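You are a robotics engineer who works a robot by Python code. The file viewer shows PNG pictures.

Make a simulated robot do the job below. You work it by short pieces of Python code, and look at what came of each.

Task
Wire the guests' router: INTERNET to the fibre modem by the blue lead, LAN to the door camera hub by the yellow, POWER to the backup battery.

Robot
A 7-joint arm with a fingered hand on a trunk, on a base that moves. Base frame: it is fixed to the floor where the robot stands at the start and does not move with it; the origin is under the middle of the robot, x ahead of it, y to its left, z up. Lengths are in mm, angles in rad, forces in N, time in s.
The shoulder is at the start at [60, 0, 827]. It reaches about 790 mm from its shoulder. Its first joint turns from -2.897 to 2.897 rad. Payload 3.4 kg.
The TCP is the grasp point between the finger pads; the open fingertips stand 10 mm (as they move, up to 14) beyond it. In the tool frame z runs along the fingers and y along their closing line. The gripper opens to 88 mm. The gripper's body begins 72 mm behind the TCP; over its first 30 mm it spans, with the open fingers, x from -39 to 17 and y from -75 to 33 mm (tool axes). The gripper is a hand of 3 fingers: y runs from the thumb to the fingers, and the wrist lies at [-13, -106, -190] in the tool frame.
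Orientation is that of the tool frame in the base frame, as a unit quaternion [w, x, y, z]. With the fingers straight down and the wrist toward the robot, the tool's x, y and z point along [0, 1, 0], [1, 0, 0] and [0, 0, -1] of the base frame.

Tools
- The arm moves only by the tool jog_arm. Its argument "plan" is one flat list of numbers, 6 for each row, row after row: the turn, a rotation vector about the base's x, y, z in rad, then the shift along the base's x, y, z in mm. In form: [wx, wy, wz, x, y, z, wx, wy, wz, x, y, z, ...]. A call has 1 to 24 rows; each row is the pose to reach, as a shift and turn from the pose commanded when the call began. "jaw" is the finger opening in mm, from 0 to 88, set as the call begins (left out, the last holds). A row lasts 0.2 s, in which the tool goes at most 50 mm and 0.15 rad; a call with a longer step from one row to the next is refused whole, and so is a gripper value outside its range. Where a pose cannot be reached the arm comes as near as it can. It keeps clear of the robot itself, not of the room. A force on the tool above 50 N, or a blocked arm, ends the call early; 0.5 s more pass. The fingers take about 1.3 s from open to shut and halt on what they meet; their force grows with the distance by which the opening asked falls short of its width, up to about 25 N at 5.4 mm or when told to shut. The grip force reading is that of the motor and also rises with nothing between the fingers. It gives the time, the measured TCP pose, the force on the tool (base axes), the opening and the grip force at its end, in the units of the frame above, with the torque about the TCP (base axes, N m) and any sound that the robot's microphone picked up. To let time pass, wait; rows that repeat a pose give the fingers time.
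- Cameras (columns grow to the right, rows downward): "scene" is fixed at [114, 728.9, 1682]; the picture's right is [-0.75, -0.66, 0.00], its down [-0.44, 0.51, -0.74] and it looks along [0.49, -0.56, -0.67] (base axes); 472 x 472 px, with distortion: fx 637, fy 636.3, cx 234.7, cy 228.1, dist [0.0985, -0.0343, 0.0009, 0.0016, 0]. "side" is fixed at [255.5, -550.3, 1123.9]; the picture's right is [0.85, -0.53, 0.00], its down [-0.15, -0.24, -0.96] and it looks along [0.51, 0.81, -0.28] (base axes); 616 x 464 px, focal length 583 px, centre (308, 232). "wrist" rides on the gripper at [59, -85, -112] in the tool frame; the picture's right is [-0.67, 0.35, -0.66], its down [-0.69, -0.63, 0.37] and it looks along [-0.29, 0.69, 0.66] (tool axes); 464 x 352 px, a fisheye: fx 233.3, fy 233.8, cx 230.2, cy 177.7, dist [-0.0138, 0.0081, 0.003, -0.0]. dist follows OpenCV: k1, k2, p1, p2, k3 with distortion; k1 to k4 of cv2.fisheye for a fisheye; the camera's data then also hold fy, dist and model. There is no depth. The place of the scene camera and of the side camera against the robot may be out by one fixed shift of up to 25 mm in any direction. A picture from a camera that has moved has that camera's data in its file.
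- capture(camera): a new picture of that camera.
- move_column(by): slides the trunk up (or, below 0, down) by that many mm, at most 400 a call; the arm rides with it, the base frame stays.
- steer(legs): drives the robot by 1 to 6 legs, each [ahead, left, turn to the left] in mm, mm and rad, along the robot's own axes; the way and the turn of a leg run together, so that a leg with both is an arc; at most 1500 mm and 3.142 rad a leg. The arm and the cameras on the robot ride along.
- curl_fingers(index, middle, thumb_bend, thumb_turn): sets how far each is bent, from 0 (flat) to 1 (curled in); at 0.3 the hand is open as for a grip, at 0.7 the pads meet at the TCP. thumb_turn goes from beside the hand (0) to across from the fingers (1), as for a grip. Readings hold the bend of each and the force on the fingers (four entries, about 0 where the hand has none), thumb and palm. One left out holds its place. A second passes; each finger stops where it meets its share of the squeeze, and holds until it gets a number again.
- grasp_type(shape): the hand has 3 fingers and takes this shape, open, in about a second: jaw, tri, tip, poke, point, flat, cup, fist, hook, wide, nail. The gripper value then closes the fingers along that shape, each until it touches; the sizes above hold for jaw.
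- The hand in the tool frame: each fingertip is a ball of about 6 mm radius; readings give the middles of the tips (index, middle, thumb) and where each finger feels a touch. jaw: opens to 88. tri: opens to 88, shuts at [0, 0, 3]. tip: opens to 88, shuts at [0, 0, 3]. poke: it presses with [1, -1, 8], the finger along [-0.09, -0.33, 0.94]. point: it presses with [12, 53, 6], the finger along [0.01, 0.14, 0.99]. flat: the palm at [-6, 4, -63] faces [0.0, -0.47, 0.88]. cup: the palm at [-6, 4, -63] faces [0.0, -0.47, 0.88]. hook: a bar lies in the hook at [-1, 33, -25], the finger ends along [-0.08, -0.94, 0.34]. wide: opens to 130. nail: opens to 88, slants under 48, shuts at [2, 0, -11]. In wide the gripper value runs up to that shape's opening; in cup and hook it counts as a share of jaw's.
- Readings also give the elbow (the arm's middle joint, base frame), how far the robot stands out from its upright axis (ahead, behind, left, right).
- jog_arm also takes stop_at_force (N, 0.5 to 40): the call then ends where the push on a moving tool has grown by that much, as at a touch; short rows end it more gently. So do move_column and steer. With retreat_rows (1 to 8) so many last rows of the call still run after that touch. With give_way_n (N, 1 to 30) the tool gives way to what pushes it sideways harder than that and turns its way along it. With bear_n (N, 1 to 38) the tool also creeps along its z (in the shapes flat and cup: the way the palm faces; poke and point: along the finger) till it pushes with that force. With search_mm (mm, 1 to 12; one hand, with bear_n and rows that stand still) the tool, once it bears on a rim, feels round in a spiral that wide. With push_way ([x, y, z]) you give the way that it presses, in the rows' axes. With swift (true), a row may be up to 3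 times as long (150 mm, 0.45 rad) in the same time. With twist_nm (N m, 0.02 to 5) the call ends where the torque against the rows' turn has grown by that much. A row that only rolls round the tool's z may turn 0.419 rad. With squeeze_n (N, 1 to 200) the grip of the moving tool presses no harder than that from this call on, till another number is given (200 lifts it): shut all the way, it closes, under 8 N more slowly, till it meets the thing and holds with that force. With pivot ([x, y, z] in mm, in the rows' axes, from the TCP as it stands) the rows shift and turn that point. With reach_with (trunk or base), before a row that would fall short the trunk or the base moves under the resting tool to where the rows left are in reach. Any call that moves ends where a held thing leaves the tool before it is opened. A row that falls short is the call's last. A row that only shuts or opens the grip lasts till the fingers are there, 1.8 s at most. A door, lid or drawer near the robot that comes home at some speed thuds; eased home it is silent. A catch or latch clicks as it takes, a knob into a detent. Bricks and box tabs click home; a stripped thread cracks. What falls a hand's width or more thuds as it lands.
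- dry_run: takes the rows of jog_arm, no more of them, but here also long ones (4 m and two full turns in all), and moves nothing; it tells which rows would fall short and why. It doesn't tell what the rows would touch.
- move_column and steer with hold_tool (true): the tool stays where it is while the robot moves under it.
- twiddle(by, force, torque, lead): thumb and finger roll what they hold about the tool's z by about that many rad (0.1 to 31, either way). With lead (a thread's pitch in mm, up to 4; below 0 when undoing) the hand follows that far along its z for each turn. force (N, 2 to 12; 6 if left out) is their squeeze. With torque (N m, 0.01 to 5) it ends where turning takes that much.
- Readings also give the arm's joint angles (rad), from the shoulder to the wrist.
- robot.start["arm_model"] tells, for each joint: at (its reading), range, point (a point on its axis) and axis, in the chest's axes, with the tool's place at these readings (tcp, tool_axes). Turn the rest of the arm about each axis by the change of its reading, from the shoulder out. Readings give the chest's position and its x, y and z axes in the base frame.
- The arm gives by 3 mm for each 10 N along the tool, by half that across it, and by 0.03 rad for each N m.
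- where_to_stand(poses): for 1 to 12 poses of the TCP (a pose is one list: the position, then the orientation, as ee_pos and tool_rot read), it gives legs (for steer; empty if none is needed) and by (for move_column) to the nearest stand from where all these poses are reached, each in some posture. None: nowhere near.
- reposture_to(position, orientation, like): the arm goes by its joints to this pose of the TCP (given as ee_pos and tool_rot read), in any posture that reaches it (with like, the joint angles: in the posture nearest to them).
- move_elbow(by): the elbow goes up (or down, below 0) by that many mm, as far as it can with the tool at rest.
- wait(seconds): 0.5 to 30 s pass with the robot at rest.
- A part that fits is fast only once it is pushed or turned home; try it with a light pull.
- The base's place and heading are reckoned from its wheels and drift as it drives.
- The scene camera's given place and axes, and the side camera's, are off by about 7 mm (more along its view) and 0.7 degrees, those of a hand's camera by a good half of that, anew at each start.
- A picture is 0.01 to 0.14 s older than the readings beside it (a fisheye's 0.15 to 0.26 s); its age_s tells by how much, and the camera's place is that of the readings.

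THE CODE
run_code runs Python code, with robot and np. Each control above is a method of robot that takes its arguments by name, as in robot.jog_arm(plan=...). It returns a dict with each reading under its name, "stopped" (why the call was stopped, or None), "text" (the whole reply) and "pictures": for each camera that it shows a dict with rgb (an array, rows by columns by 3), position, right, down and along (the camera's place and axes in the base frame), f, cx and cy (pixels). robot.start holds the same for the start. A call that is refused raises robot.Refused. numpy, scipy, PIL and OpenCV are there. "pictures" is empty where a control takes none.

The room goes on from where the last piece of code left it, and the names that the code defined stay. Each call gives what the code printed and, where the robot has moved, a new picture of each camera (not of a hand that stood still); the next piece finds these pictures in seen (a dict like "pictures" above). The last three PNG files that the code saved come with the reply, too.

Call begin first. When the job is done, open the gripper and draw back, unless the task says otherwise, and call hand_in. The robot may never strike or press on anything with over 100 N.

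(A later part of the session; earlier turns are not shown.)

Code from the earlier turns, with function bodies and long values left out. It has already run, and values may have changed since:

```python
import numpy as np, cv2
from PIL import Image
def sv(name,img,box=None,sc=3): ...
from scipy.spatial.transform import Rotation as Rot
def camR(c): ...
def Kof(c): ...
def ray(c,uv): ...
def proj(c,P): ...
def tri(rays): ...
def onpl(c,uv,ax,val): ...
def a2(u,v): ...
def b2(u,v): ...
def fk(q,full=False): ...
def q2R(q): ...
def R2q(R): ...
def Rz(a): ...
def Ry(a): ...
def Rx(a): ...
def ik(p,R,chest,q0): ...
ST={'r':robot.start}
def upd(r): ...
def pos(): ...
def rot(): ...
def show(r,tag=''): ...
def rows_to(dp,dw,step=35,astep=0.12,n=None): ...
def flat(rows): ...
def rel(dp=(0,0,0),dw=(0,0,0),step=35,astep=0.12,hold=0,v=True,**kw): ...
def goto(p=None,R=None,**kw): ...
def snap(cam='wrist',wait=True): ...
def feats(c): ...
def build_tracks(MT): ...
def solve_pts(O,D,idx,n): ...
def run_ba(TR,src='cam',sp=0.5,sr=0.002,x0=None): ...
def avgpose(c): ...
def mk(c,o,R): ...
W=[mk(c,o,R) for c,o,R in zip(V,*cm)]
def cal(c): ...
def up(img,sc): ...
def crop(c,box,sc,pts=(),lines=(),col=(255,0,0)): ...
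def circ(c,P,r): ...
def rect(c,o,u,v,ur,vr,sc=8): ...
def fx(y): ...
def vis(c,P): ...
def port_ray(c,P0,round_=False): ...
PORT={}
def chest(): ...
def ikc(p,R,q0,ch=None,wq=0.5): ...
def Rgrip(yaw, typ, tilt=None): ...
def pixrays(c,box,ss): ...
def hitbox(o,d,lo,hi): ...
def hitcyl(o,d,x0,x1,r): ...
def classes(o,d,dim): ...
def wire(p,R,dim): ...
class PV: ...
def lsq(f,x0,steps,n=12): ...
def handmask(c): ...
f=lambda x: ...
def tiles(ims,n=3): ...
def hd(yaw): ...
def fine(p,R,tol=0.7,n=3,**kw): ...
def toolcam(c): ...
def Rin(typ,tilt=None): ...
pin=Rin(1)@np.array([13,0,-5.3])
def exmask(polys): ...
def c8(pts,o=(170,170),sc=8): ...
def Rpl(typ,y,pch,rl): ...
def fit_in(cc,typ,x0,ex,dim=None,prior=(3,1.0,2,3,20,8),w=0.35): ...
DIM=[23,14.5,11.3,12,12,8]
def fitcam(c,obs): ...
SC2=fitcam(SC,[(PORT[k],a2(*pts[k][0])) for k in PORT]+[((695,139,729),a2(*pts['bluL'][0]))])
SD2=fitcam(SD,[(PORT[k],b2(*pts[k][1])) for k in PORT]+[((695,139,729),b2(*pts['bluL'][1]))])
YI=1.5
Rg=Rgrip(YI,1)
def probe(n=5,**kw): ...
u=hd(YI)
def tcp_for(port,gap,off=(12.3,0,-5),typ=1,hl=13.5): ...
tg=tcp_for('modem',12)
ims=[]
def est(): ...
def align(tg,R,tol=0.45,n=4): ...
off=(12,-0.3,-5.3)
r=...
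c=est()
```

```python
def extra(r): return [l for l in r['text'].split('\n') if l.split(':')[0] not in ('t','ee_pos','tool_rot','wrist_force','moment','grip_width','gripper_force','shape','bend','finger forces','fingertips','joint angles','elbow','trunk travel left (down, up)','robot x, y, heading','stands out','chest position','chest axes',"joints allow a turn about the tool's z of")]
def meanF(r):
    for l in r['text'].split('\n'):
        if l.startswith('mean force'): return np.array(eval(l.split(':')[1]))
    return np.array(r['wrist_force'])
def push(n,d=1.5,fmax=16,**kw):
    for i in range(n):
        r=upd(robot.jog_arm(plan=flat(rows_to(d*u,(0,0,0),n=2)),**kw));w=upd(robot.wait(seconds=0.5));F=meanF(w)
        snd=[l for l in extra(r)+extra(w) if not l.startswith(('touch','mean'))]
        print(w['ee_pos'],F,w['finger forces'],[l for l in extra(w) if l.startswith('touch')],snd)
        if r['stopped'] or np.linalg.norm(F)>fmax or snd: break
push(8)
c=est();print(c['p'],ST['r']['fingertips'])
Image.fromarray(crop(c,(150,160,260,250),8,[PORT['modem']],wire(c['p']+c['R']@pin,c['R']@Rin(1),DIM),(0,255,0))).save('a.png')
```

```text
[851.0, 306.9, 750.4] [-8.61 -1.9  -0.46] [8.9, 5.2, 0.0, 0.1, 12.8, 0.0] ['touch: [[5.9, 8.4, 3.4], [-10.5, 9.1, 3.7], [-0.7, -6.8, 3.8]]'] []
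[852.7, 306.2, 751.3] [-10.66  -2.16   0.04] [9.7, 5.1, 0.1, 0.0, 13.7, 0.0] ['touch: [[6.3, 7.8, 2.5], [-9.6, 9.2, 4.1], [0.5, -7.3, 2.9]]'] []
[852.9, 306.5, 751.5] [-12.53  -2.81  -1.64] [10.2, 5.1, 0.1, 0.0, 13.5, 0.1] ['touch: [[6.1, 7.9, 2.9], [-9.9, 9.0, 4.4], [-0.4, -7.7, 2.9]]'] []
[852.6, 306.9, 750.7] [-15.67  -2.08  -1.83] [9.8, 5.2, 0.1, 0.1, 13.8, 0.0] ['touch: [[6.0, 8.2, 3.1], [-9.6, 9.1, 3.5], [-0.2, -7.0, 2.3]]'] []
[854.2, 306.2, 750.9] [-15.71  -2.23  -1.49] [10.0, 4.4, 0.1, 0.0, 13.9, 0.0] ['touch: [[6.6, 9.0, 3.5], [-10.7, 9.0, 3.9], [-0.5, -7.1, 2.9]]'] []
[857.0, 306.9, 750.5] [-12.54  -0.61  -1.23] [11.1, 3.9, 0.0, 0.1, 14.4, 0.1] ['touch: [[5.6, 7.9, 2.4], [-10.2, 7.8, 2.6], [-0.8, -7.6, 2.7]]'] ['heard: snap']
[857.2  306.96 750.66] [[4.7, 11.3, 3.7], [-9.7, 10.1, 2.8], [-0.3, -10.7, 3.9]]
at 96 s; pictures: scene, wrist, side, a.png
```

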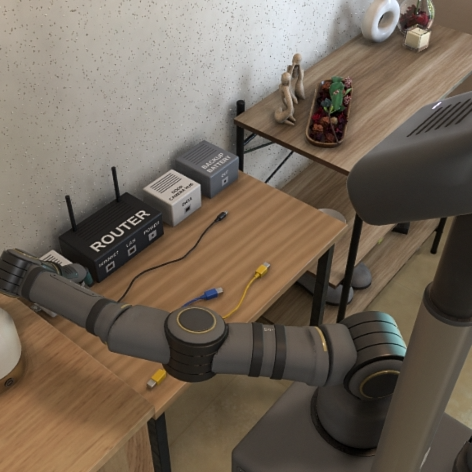

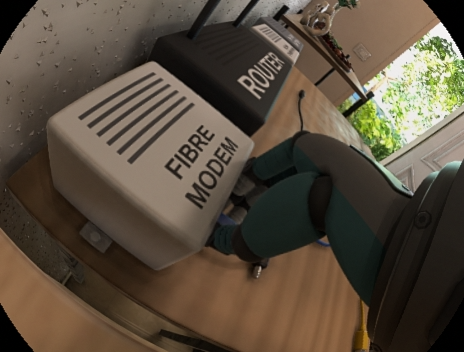

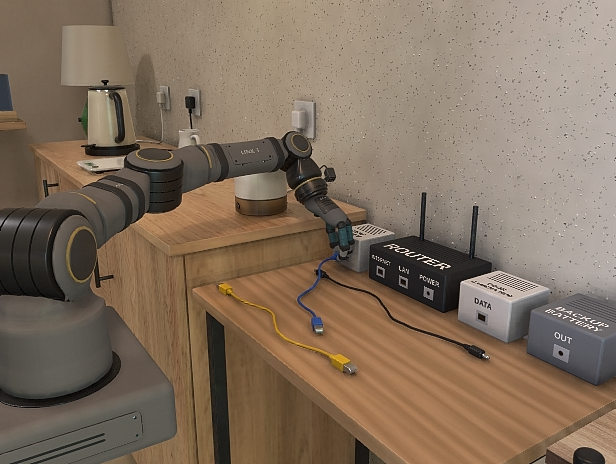

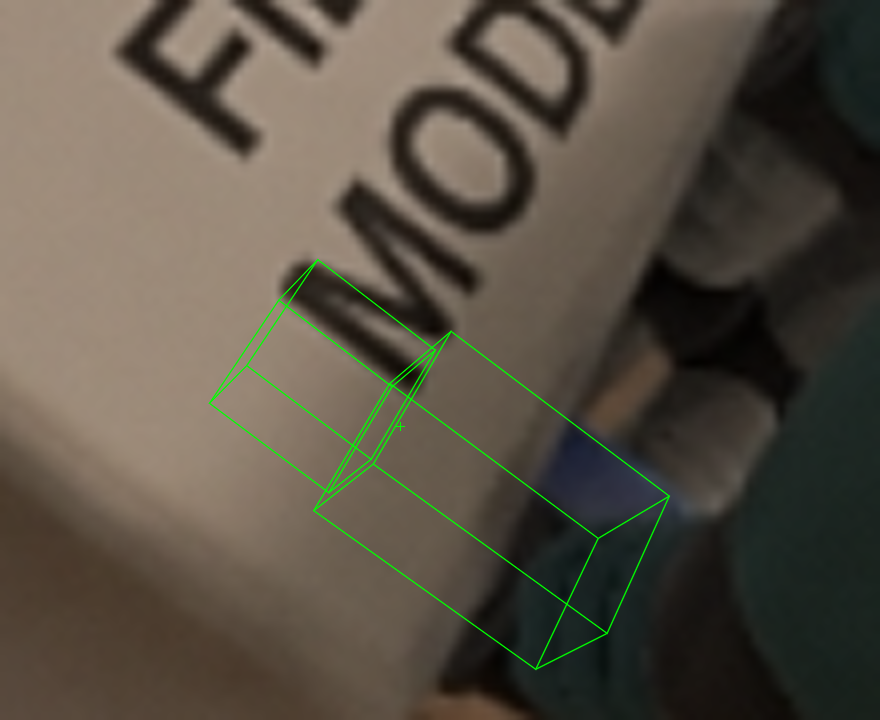

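```python
def tug(fp=3.0):
    for i in range(12):
        F=meanF(ST['r']);d=-1.5 if F@u<-4 else -0.8
        r=upd(robot.jog_arm(plan=flat(rows_to(d*u,(0,0,0),n=1))));w=upd(robot.wait(seconds=0.5));F=meanF(w)
        print('tug',w['ee_pos'],F,[l for l in extra(r)+extra(w) if not l.startswith(('touch','mean'))])
        if F@u>fp: break
    r=upd(robot.jog_arm(plan=flat(rows_to(0.25*(F@u)*u,(0,0,0),n=1))));w=upd(robot.wait(seconds=0.5));print(meanF(w))
upd(robot.wait(seconds=0.5));tug()
r=rel(hold=5,jaw=30);print(r['finger forces'])
r=rel(-6*u+[0,0,4],step=4,stop_at_force=5)
r=rel((-10,0,30),step=10,stop_at_force=5)
r=goto((790,270,810),Rgrip(30,1),step=25)
r=goto((770,230,805),Rgrip(75,1),step=25);print(r['elbow'])
c=est()
Image.fromarray(tiles([crop(c,(80,40,240,180),5),crop(c,(80,40,240,180),5,[],wire(PORT['modem'],Rz(YI),DIM),(0,255,0))],2)).save('a.png')
```

```text
tug [857.3, 307.6, 750.3] [-8.03 -0.8  -1.58] []
tug [856.9, 307.7, 750.2] [-5.25 -0.89 -1.44] []
tug [857.1, 306.6, 750.0] [-0.53  1.85 -1.14] []
tug [856.7, 306.9, 749.9] [ 1.45  0.49 -1.26] []
tug [856.3, 307.8, 750.1] [ 5.47 -0.15 -2.57] []
[ 2.79 -0.03 -2.93]
 t 105.2 p [856.1, 306.9, 751.3] F [-0.2, 0.2, -0.2] M [-0.01, -0.02, 0.01] w 28.0 gf 0.1 q [-0.89  1.41 -1.39  0.76  0.66  1.52  1.77]  
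    mean force: [0.57, -0.08, -0.55] | joints allow a turn about the tool's z of: [0.175, -3.491]
[0.1, 0.0, 0.0, 0.0, 0.0, 0.0]
 t 106.1 p [851.5, 306.9, 756.5] F [-0.3, -0.4, -0.1] M [-0.01, -0.03, -0.04] w 28.0 gf 0.1 q [-0.92  1.4  -1.39  0.8   0.66  1.52  1.76]  
    joints allow a turn about the tool's z of: [0.175, -3.665]
 t 107.8 p [840.3, 306.0, 784.8] F [0.0, -0.4, -0.2] M [0.01, 0.0, 0.0] w 28.0 gf 0.0 q [-0.98  1.36 -1.46  0.88  0.67  1.54  1.7 ]  
    joints allow a turn about the tool's z of: [0.175, -3.665]
 t 109.3 p [788.8, 272.3, 809.9] F [0.4, -0.9, 0.6] M [0.01, 0.01, 0.01] w 28.1 gf 0.0 q [-1.42  1.11 -1.52  1.68  0.67  0.97  1.05]  
    joints allow a turn about the tool's z of: [1.396, -1.047]
 t 111.2 p [771.4, 227.6, 805.4] F [0.3, -0.2, -0.6] M [0.02, 0.0, 0.01] w 28.1 gf 0.2 q [-1.32  0.39 -1.27  2.06  0.63  0.35 -0.  ]  
    joints allow a turn about the tool's z of: [2.269, -3.142]
[380.4, 244.6, 1129.6]
at 112 s; pictures: scene, wrist, side, a.png
```

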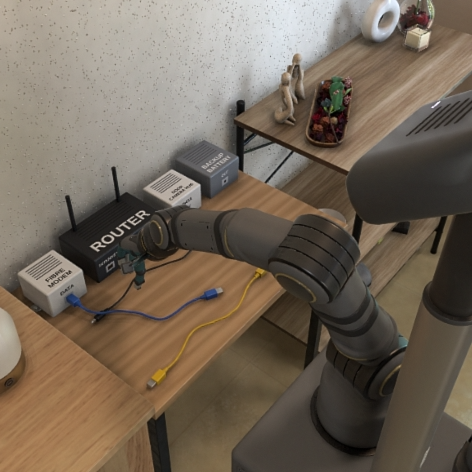

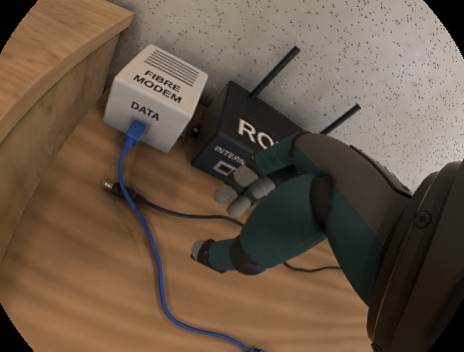

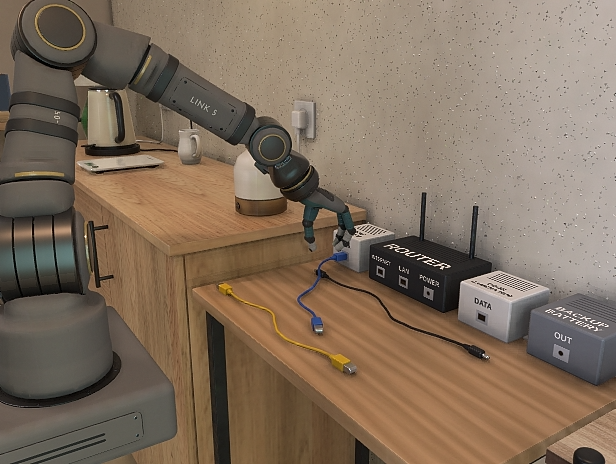

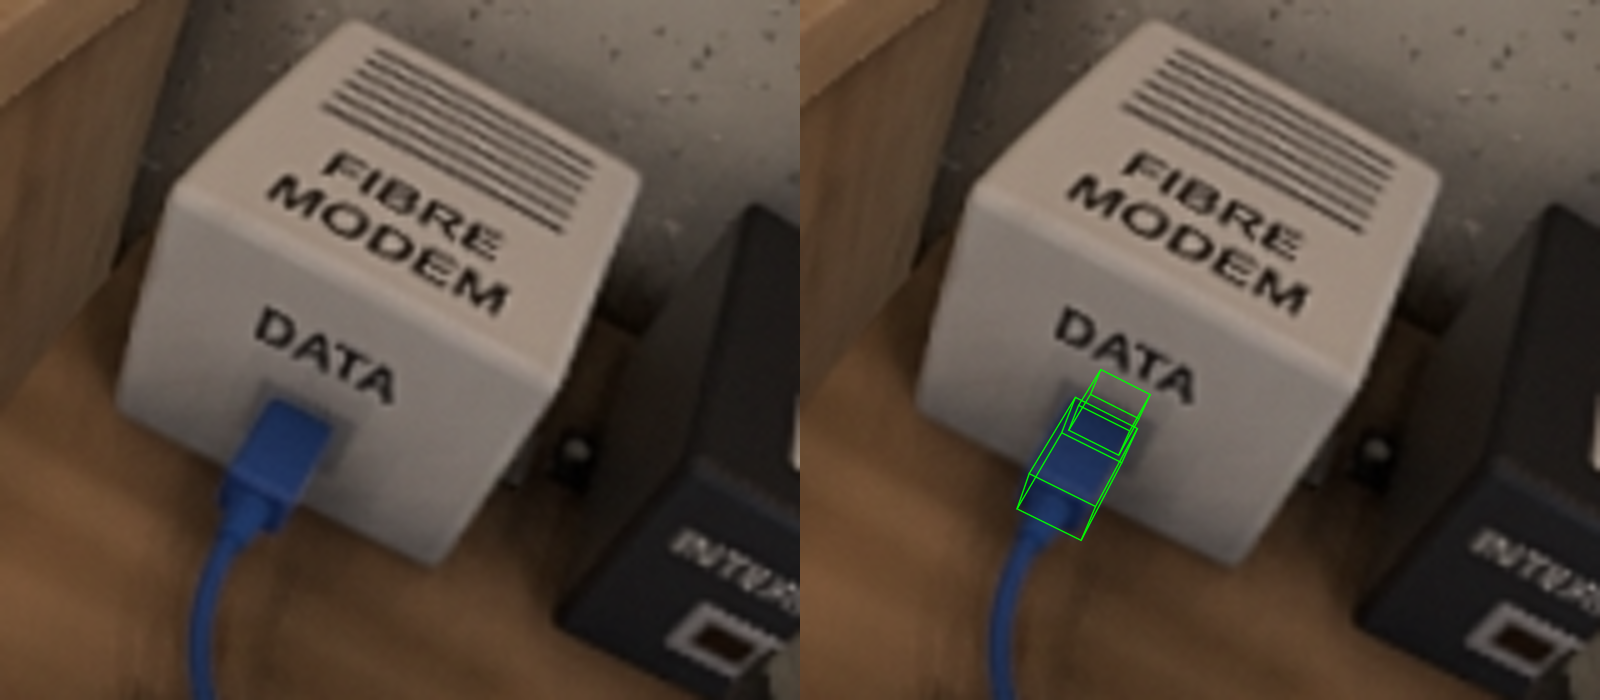

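```python
def topmap(c,z=725,sc=2):
    im=rect(c,(0,0,z),(0,-1,0),(-1,0,0),(-400,270),(-920,-560),sc).copy()
    for y in range(-250,400,50):
        cv2.line(im,(int((400-y)*sc),0),(int((400-y)*sc),8),(255,255,255));cv2.putText(im,str(y),(int((400-y)*sc)-12,22),0,.4,(255,255,255))
    for x in range(600,920,50):
        cv2.putText(im,str(x),(0,int((920-x)*sc)+4),0,.4,(255,255,255))
        for y in range(-250,400,50): cv2.drawMarker(im,(int((400-y)*sc),int((920-x)*sc)),(255,255,255),cv2.MARKER_CROSS,5,1)
    return im
def fixed(cam):
    r=robot.capture(camera=cam);return dict(SC2 if cam=='scene' else SD2,rgb=r['pictures'][cam]['rgb'])
Image.fromarray(topmap(fixed('side'))).save('b.png')
Rk=Rgrip(-88,-1)
dp=np.array([815,-65,790])-pos();dw=Rot.from_matrix(Rk@rot().T).as_rotvec()
print(robot.dry_run(plan=flat(rows_to(dp,dw)))['text'])
r=goto((815,-65,790),Rk,jaw=34);print(r['elbow'])
c=est()
im=rect(c,(820,-75,728),(0,-1,0),(-1,0,0),(-40,40),(-30,30),10).copy();cv2.drawMarker(im,(400,300),(255,0,0),cv2.MARKER_CROSS,14,1);Image.fromarray(im).save('a.png')
```

```text
every row is in reach
fingertips at the last pose, as now bent (base frame): [[836.0, -60.0, 786.0], [836.0, -73.0, 788.0], [793.0, -66.0, 787.0]]
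 t 114.0 p [813.2, -61.4, 788.6] F [0.4, -0.2, -0.2] M [0.02, 0.01, 0.0] w 31.9 gf 0.0 q [-0.04  0.57 -0.68  1.64  1.03  0.59 -1.27]  
    joints allow a turn about the tool's z of: [2.269, -1.222]
[485.4, 137.8, 1101.7]
at 115 s; pictures: scene, wrist, side, b.png, a.png
```

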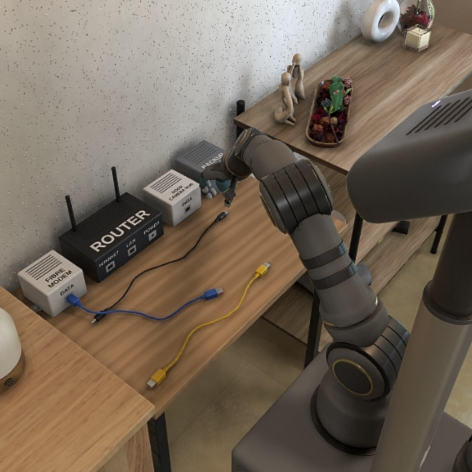

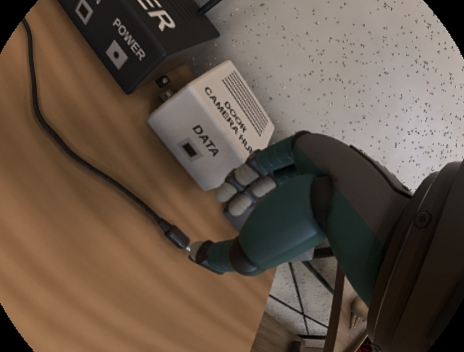

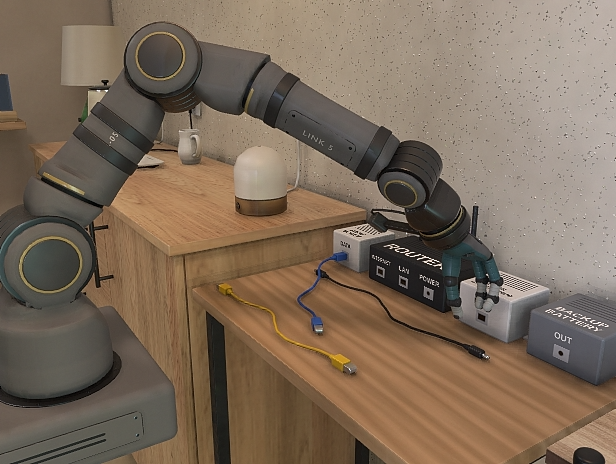

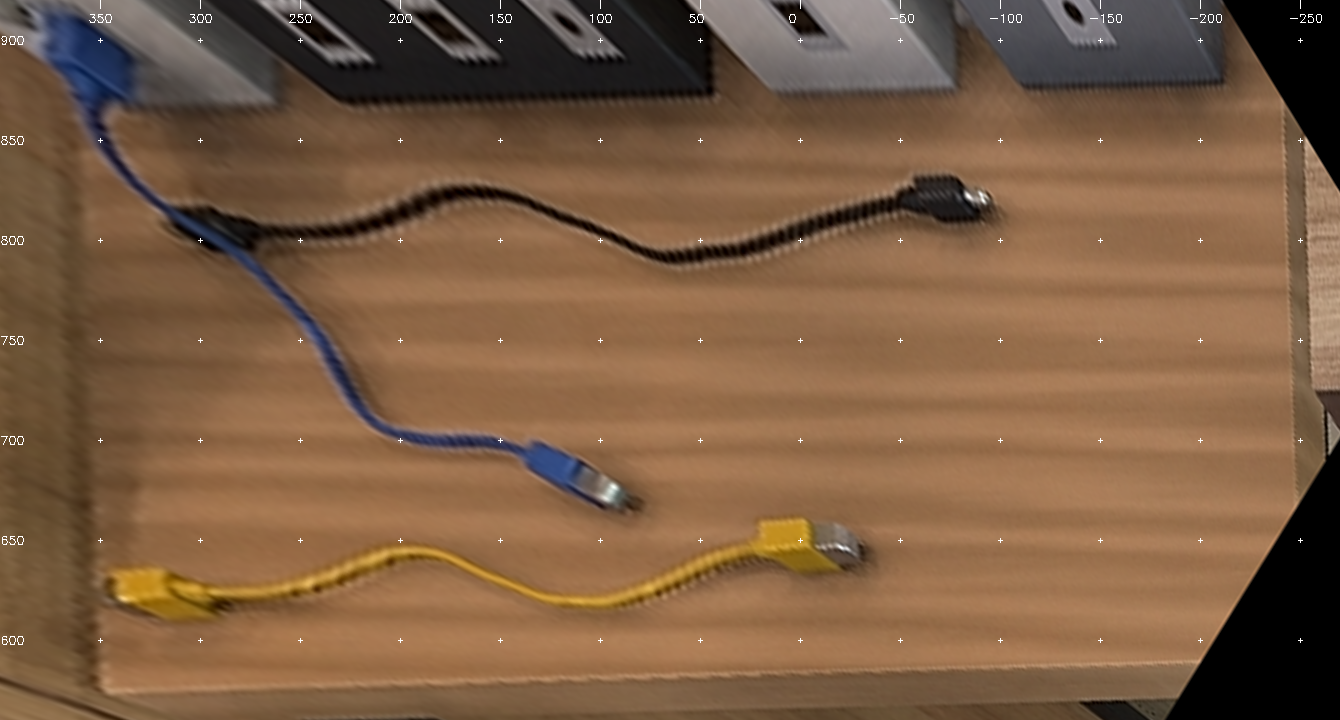

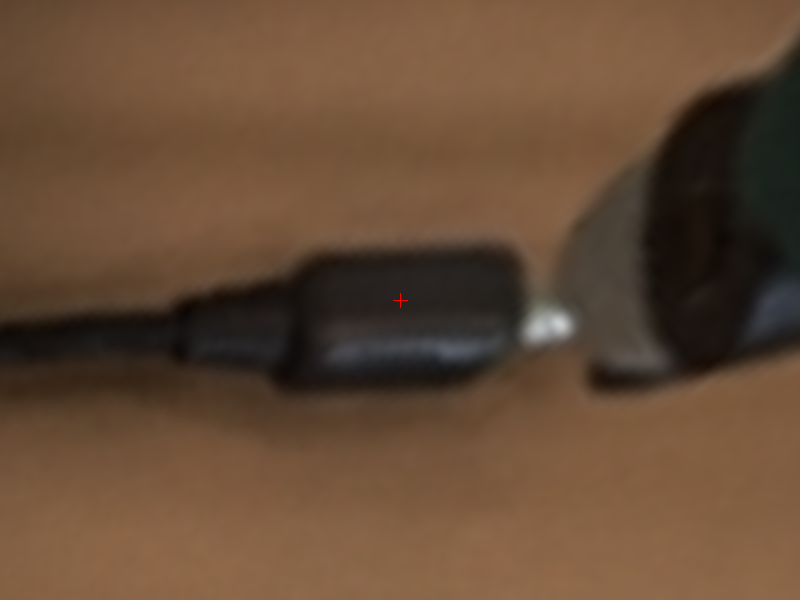

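```python
c=est();show(ST['r']);W.append(c);iK=len(W)-1
DIMK=[21,11,11,9.5,5.5,5.5,0]
p0=np.array([818.,-85.5,727.5])
pvs=[PV(W[i],p0,Rz(-88),DIMK,None,ss=3) for i in (11,12,6)]+[PV(c,p0,Rz(-88),DIMK,exmask([[(189,240),(240,240),(240,290),(186,290),(186,256)]]),ss=3)]
f=lambda x:np.concatenate([v.res(x[:3],Rz(x[3]),[x[4],x[5],x[5],9.5,5.5,5.5,0]) for v in pvs])
x,e=lsq(f,[*p0,-88,21,11],[.3,.3,.3,1.5,.4,.4],n=8);print(x,e)
DIMK=[x[4],x[5],x[5],9.5,5.5,5.5,0];kR=x.copy()
Image.fromarray(tiles([crop(v.c,v.box,10,[],wire(x[:3],Rz(x[3]),DIMK),(0,255,0)) for v in pvs],2)).save('a.png')
print('hub ray',tri([port_ray(c,PORT['hub']),port_ray(W[5],PORT['hub'])]))
o,d=port_ray(c,PORT['hub']);print(o+d*(877.4-o[0])/d[0])
```

```text
t 115.0 p [815.2, -62.3, 788.6] F [0.0, 0.1, 0.5] M [-0.01, 0.03, 0.0] w 31.9 gf 0.0 q [-0.04  0.57 -0.68  1.64  1.03  0.59 -1.27]  
    mean force: [0.05, -0.23, 0.21]
[819.03 -85.73 726.21 -87.23  20.61   9.16] 25.282245340543493
hub ray (array([876.55, -28.09, 745.56]), [0.1, 0.1])
[877.4  -28.24 744.76]
at 115 s; pictures: scene, wrist, side, a.png
```

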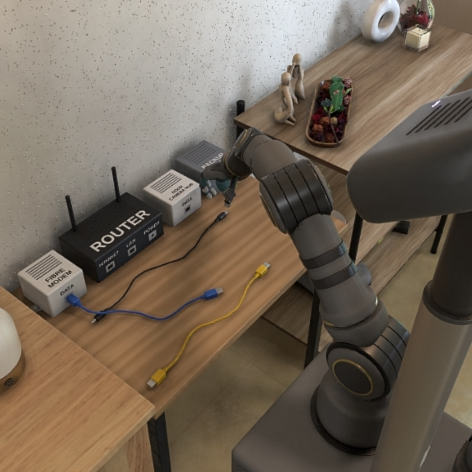

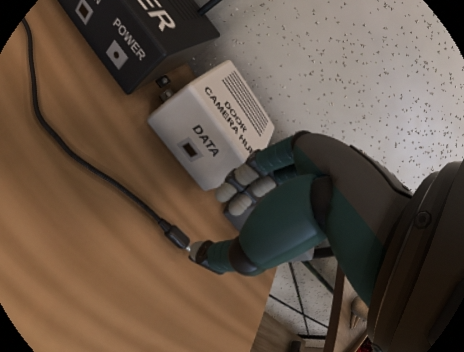

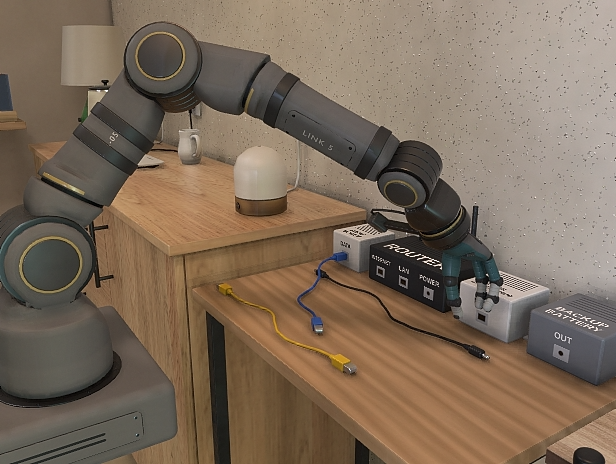

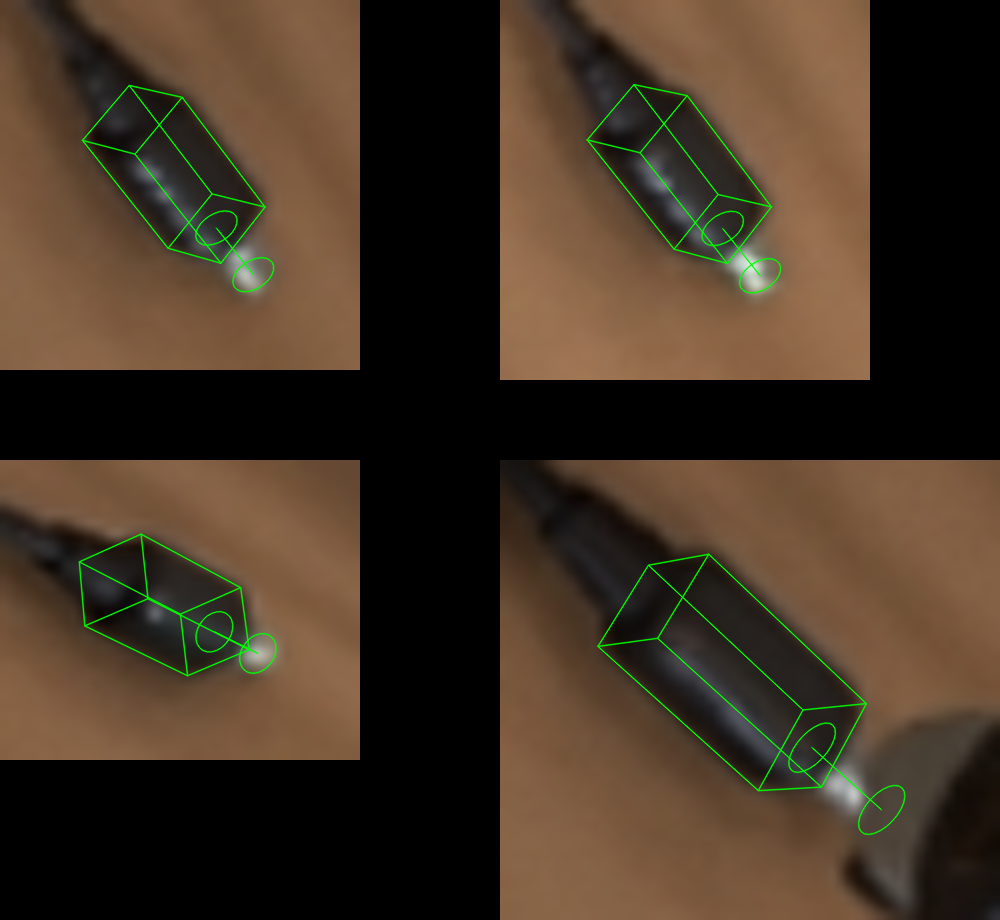

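```python
PORT['hub']=np.array([877.3,-28.2,744.7])
DIMK=[21.5,10.5,10.5,9.5,5.5,5.5,0]
def lower(pf,yaw,typ,front,jaw=28,z0=745,tilt=None):
    R=Rgrip(yaw,typ,tilt);pg=np.array(pf,float)-front*hd(yaw);pg[2]=z0
    r=goto(pg+[0,0,15],R,jaw=jaw,step=20,v=False)
    r=goto(pg,R,step=5,stop_at_force=4,v=False)
    for i in range(3):
        c=est();e=pg-c['p'];dw=Rot.from_matrix(R@c['R'].T).as_rotvec()
        if np.abs(e[:2]).max()<0.6 and np.linalg.norm(dw)<0.012: break
        rel(e,dw,step=5,v=False)
    print('above',c['p'],pg)
    r=rel((0,0,730-c['p'][2]),step=1.5,stop_at_force=2.0);print(r['finger forces'])
    c=est();print(c['p'],meanF(ST['r']));return c
pf=np.array([819,-86,727.]);yaw=-87.2
c=lower(pf,yaw,-1,13)
Image.fromarray(crop(c,(170,170,270,270),8,[],wire(pf,Rz(yaw),DIMK),(0,255,0))).save('a.png')
```

```text
above [816.73 -71.41 744.64] [818.36 -73.02 745.  ]
 t 123.4 p [819.5, -73.8, 730.9] F [-0.3, -0.2, 0.5] M [0.01, 0.03, 0.01] w 28.5 gf 0.1 q [ 0.08  0.7  -0.56  1.62  1.23  0.53 -1.5 ]  
    joints allow a turn about the tool's z of: [2.269, -1.222]
[0.0, 0.0, 0.0, 0.0, 0.0, 0.0]
[819.49 -73.28 731.89] [-0.19  0.09 -0.29]
at 124 s; pictures: scene, wrist, side, a.png
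```

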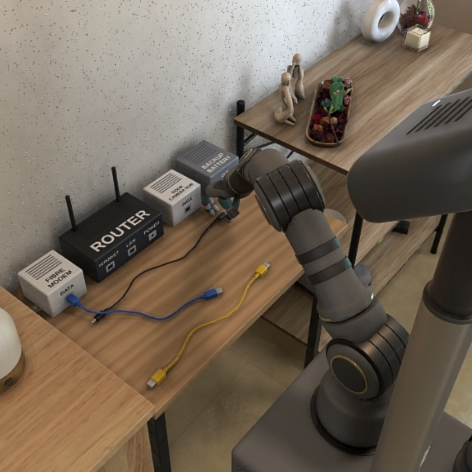

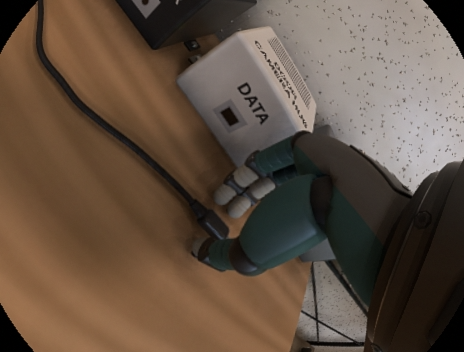

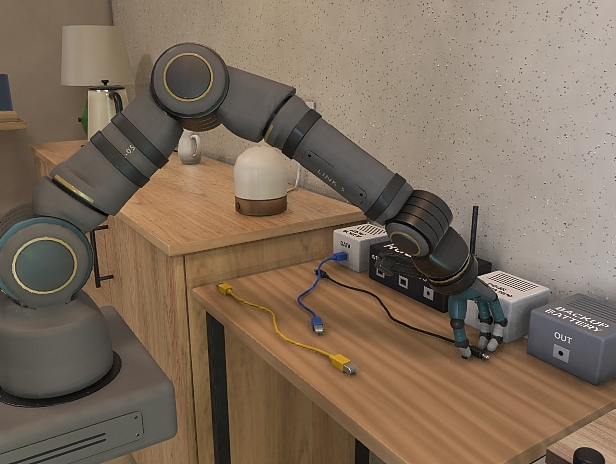

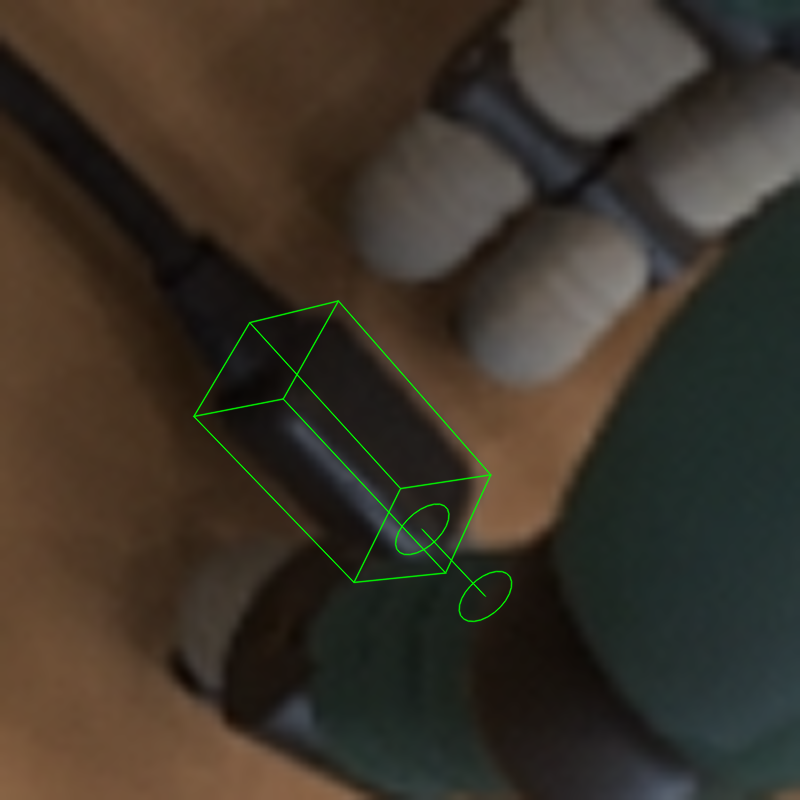

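```python
r=rel((-1,0,-0.3),v=False)
r=rel(hold=4,jaw=16,squeeze_n=14,v=False)
r=rel(hold=6,jaw=0,squeeze_n=14);print(r['finger forces'],r['fingertips'])
c1=est()
r=rel((0,0,8),step=4)
r=rel((-3,-60,0),step=6,stop_at_force=4);print(r['finger forces'],r['fingertips'])
c2=est()
Image.fromarray(tiles([crop(toolcam(cc),(170,170,270,270),7,[],wire(Rin(-1)@np.array([13,0,-4.6]),Rin(-1),DIMK),(0,255,0)) for cc in (c1,c2)],2)).save('a.png')
Image.fromarray(topmap(fixed('scene'))).save('b.png')
```

```text
t 128.3 p [818.4, -73.4, 732.4] F [0.3, -0.2, 1.2] M [-0.01, -0.01, 0.01] w 11.0 gf 13.6 q [ 0.08  0.69 -0.56  1.63  1.23  0.53 -1.51]  
    mean force: [0.3, 0.23, 0.5] | touch: [[4.8, 6.9, 2.8], [-9.8, 5.9, 3.2], [-0.2, -5.0, 1.9]] | joints allow a turn about the tool's z of: [2.443, -1.222]
[6.6, 4.1, 0.0, 0.0, 10.3, 0.0] [[4.6, 10.8, 2.7], [-9.0, 9.4, 2.7], [1.6, -9.4, 1.1]]
 t 129.6 p [818.3, -75.6, 740.0] F [-0.1, -0.4, -0.5] M [-0.04, 0.02, 0.03] w 10.9 gf 14.4 q [ 0.07  0.68 -0.57  1.62  1.21  0.55 -1.48]  
    touch: [[4.7, 6.8, 3.2], [-9.3, 6.0, 3.0], [0.3, -4.7, 2.2]] | joints allow a turn about the tool's z of: [2.443, -1.222]
 t 133.2 p [814.8, -133.0, 740.1] F [-0.6, -0.4, 0.1] M [-0.01, -0.01, -0.01] w 10.9 gf 14.1 q [ 0.22  0.78 -0.57  1.46  1.2   0.65 -1.5 ]  
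    touch: [[6.0, 6.8, 2.3], [-8.7, 6.1, 4.3], [0.3, -5.6, 1.7]] | joints allow a turn about the tool's z of: [2.269, -0.873]
[6.3, 4.0, 0.1, 0.0, 10.6, 0.0] [[5.5, 9.8, 2.6], [-9.0, 9.4, 2.7], [-0.3, -9.3, 1.8]]
at 134 s; pictures: scene, wrist, side, a.png, b.png
```

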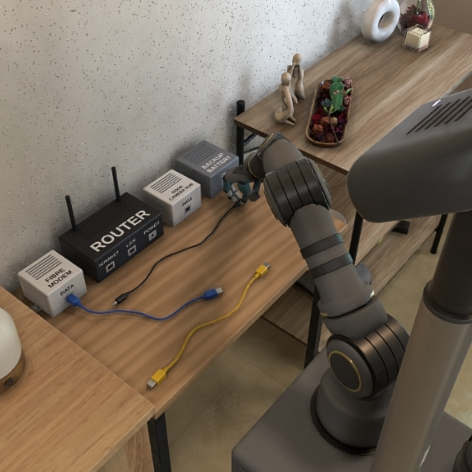

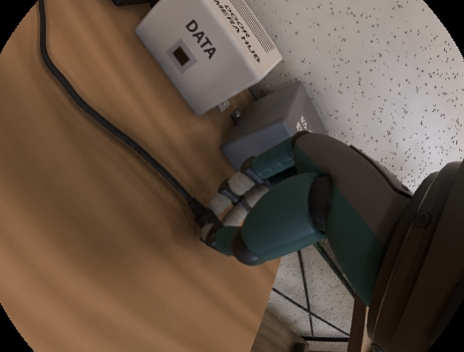

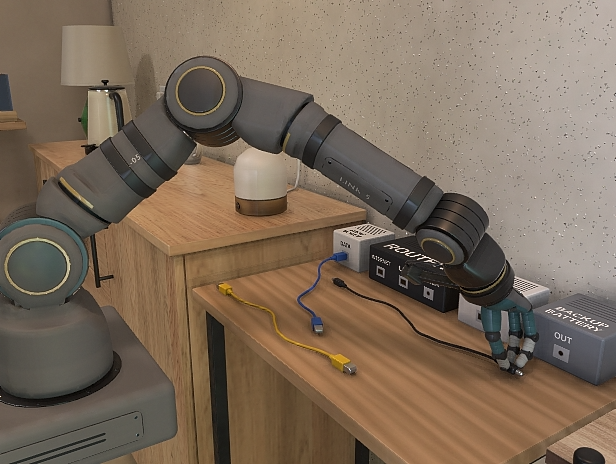

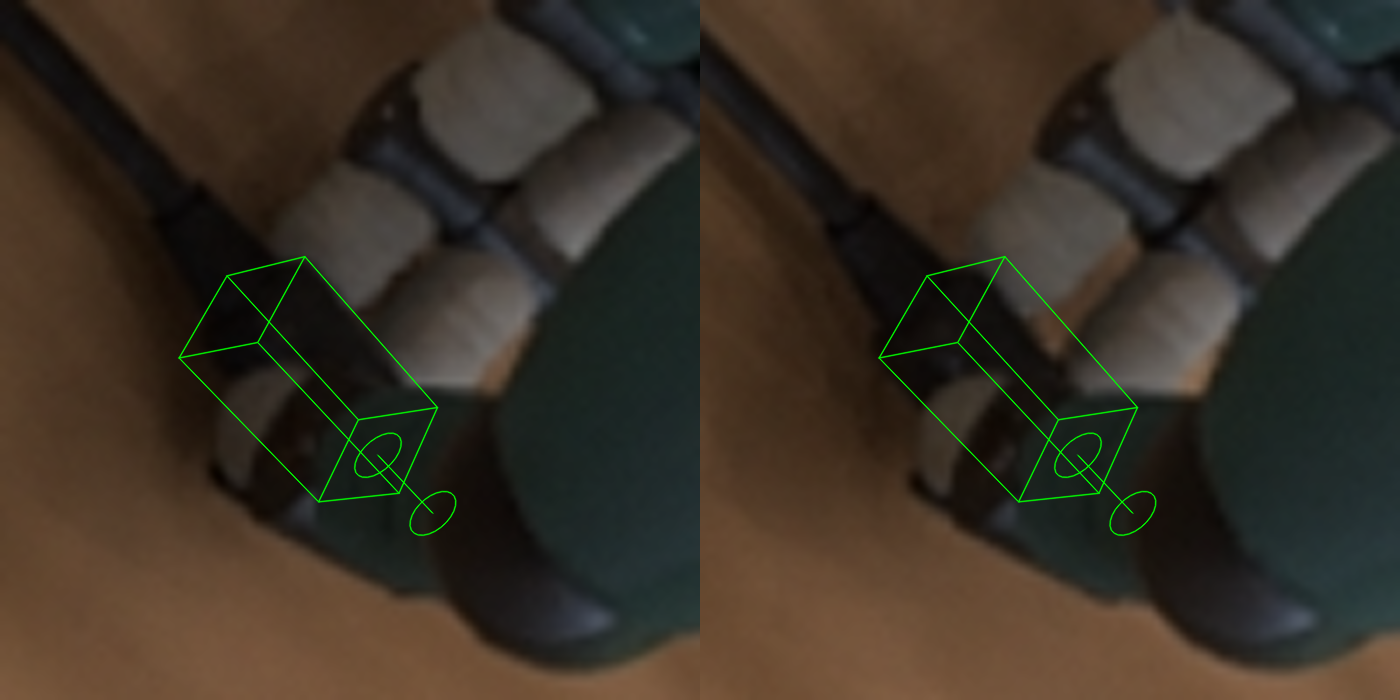

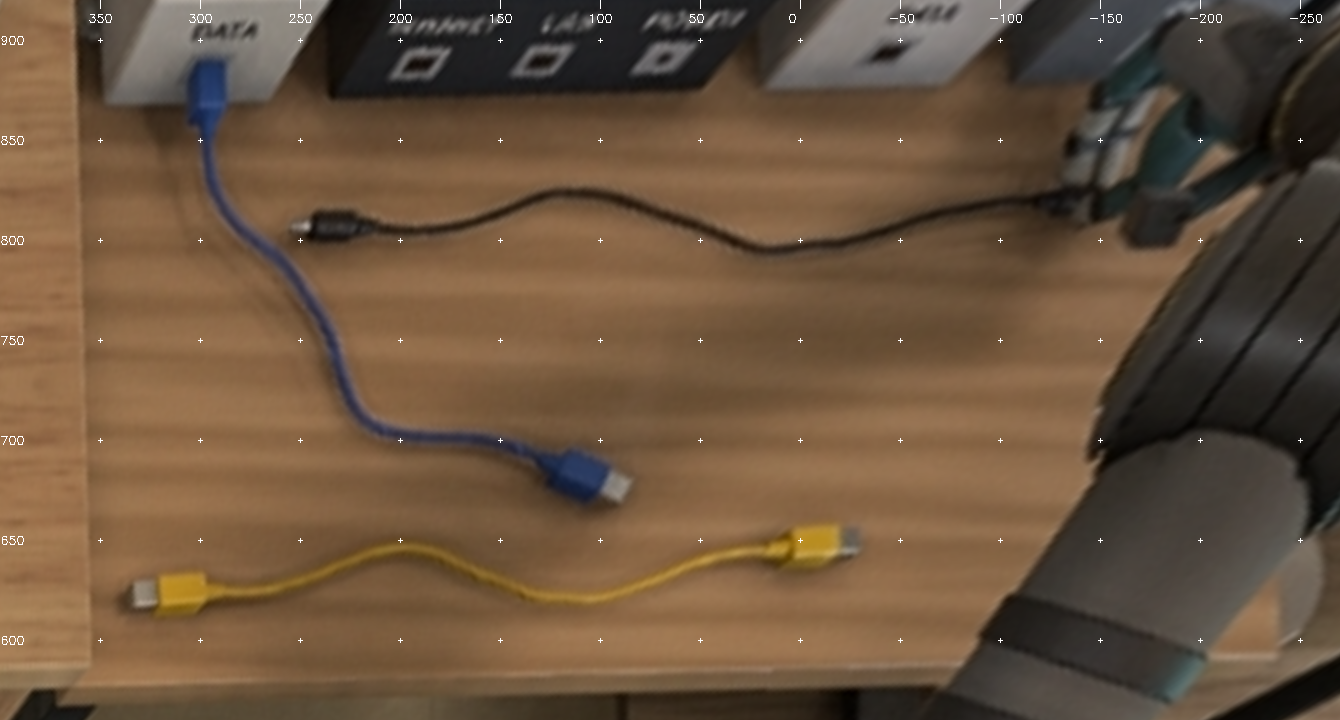

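```python
r=goto((800,-190,738),Rgrip(-95,-1),step=10,astep=0.05)
r=goto((750,-212,738),Rgrip(-120,-1),step=10,astep=0.05)
r=goto((690,-212,738),Rgrip(-135,-1),step=10,astep=0.05);print(r['elbow'],r['finger forces'])
Image.fromarray(topmap(fixed('scene'))).save('a.png');Image.fromarray(topmap(fixed('side'))).save('b.png')
```

```text
t 135.3 p [800.0, -190.9, 736.4] F [-0.3, -0.2, -0.5] M [-0.02, 0.01, 0.0] w 11.0 gf 14.5 q [ 0.32  0.85 -0.6   1.36  1.19  0.66 -1.41]  
    touch: [[5.7, 6.8, 2.1], [-9.6, 5.5, 4.7], [0.1, -6.7, 2.9]] | joints allow a turn about the tool's z of: [2.094, -0.873]
 t 137.6 p [751.2, -210.9, 739.9] F [0.3, -1.2, 0.3] M [-0.04, 0.01, 0.03] w 10.9 gf 14.3 q [ 0.13  0.79 -0.81  1.58  1.15  0.48 -1.02]  
    touch: [[6.3, 6.8, 2.6], [-10.1, 6.9, 6.6], [1.6, -4.3, 1.6]] | joints allow a turn about the tool's z of: [1.745, -1.396]
 t 139.5 p [688.3, -211.8, 738.0] F [0.1, 0.8, 0.0] M [0.02, -0.01, 0.01] w 10.0 gf 13.9 q [-0.01  0.72 -0.95  1.8   1.1   0.37 -0.82]  
    touch: [[6.4, 7.3, 2.3], [-9.7, 6.6, 8.2], [0.8, -5.6, 1.5]] | joints allow a turn about the tool's z of: [2.094, -1.92]
[510.8, 124.1, 1077.2] [7.4, 4.1, 0.0, 0.0, 10.0, 0.1]
at 139 s; pictures: scene, wrist, side, a.png, b.png
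```

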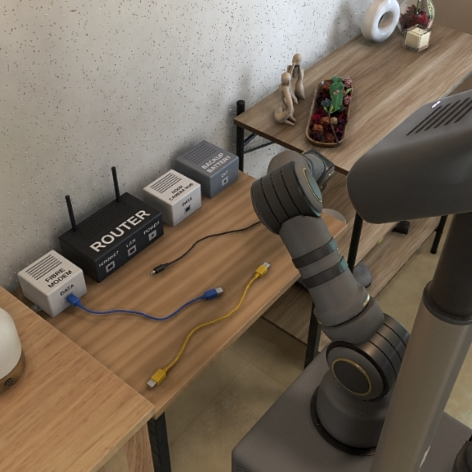

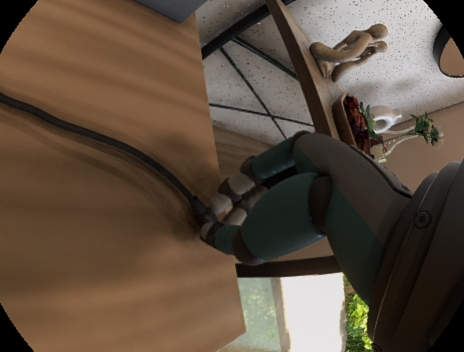

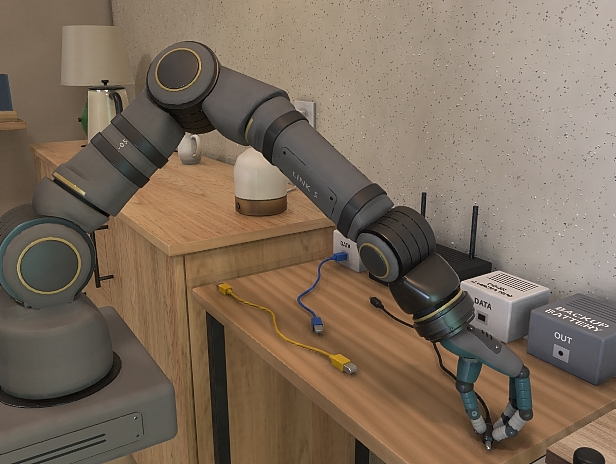

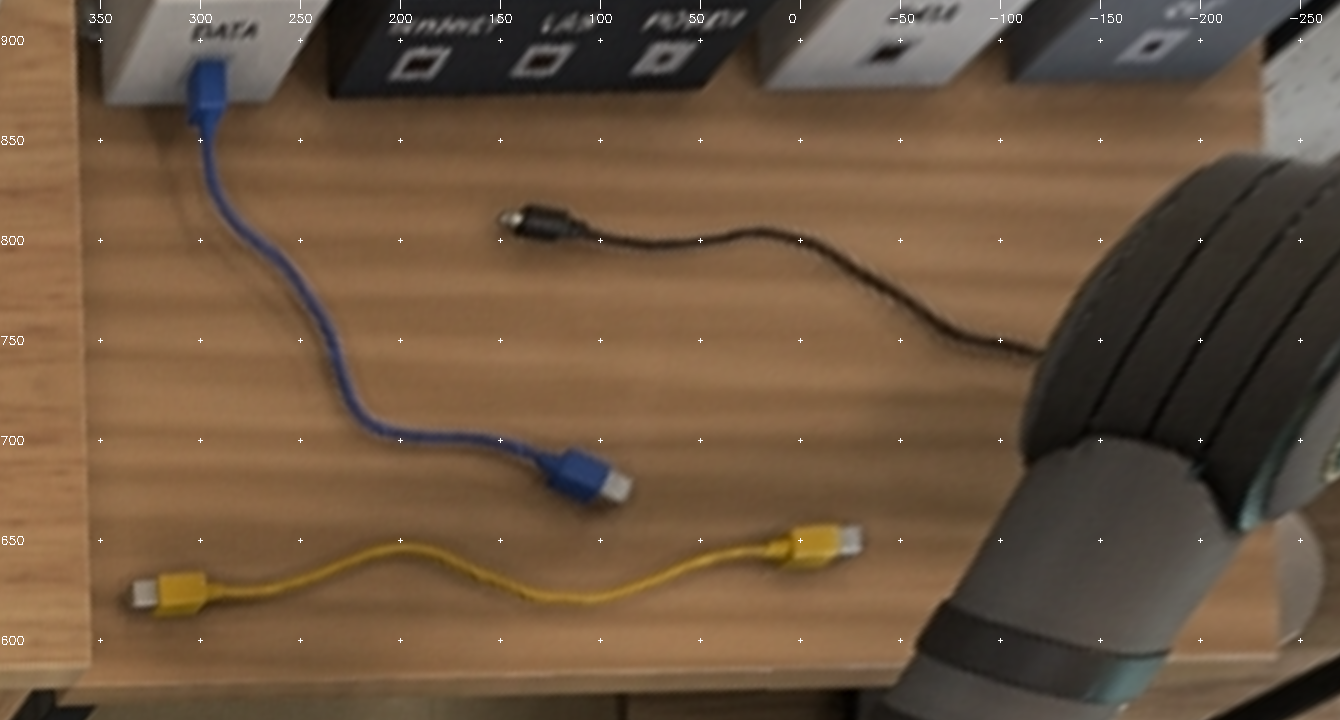

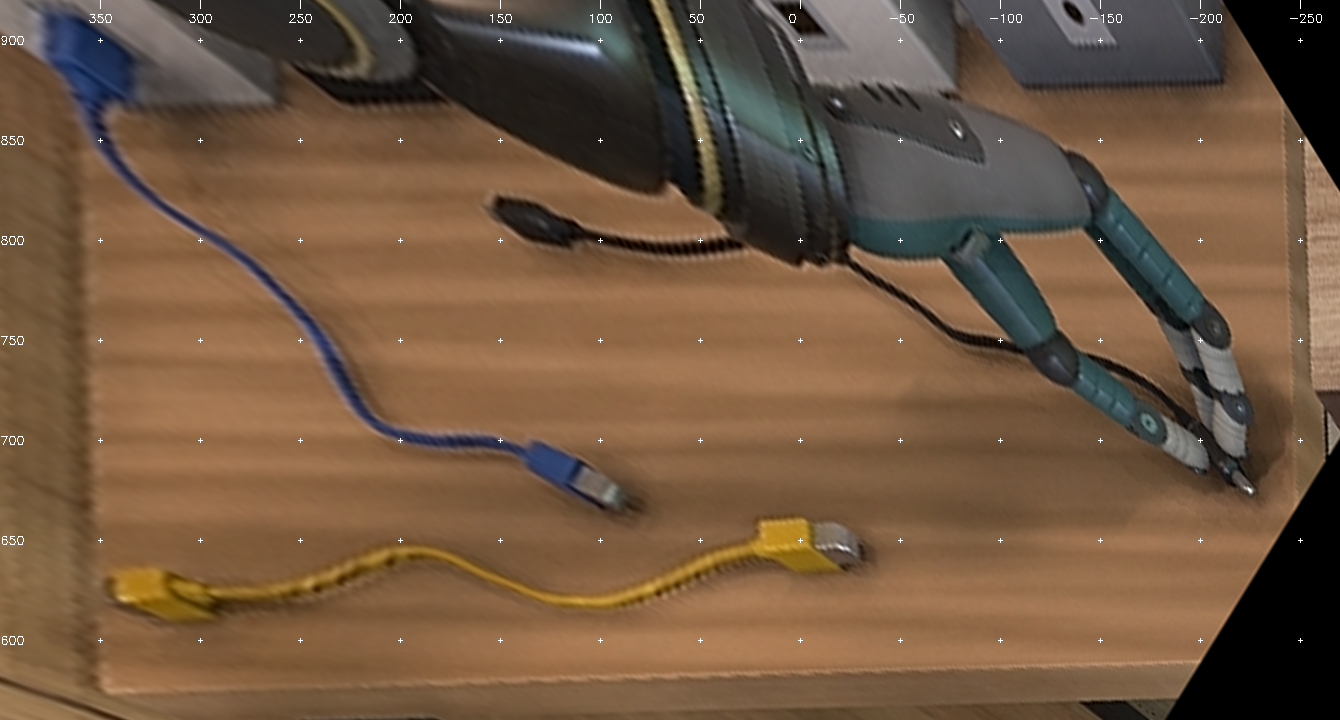

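```python
r=rel((0,8,0),step=4,v=False)
r=rel((0,0,-6),step=1.5,stop_at_force=1.5)
r=rel(hold=5,jaw=28)
r=rel((0,0,50),step=12)
Rb=Rgrip(-110,-1)
r=goto((690,112,790),Rb,jaw=34);print(r['elbow'])
c=est();W.append(c);cB1=c
im=rect(c,(682,105,733),(0,-1,0),(-1,0,0),(-40,40),(-30,30),10).copy();cv2.drawMarker(im,(400,300),(255,0,0),cv2.MARKER_CROSS,14,1);Image.fromarray(im).save('a.png')
Image.fromarray(topmap(fixed('side'))).save('b.png')
```

```text
t 141.3 p [687.5, -205.0, 737.6] F [0.7, 0.6, 1.8] M [-0.02, -0.02, -0.01] w 10.0 gf 13.8 q [-0.04  0.71 -0.96  1.83  1.1   0.35 -0.81] STOP stopped in row 3: the force on the tool changed by as much as was asked; the commanded pose now lies on the row's line, as far along as the tool got
    touch: [[5.7, 6.7, 1.9], [-9.2, 5.8, 7.4], [1.1, -5.9, 1.8]] | joints allow a turn about the tool's z of: [2.094, -2.094] | stopped in row 3: the force on the tool changed by as much as was asked; the commanded pose now lies on the row's line, as far along as the tool got
 t 143.7 p [687.5, -205.0, 737.3] F [-0.1, -0.3, -0.4] M [0.01, 0.01, 0.01] w 28.9 gf 0.0 q [-0.04  0.71 -0.96  1.83  1.1   0.35 -0.81]  
    mean force: [0.04, -0.05, 0.26] | joints allow a turn about the tool's z of: [2.094, -2.094]
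 t 145.3 p [689.2, -206.1, 787.5] F [0.1, -0.9, 0.3] M [0.0, 0.01, -0.01] w 28.9 gf 0.0 q [-0.15  0.68 -1.12  1.79  0.95  0.48 -0.66]  
    joints allow a turn about the tool's z of: [2.094, -1.92]
 t 148.5 p [687.4, 113.2, 789.5] F [0.6, 1.2, -0.5] M [0.01, 0.02, 0.02] w 34.9 gf 0.2 q [-1.62  0.69 -1.77  2.35  0.84  0.44 -0.37]  
    joints allow a turn about the tool's z of: [3.142, -3.84]
[346.1, 311.8, 1095.9]
at 149 s; pictures: scene, wrist, side, a.png, b.png
```

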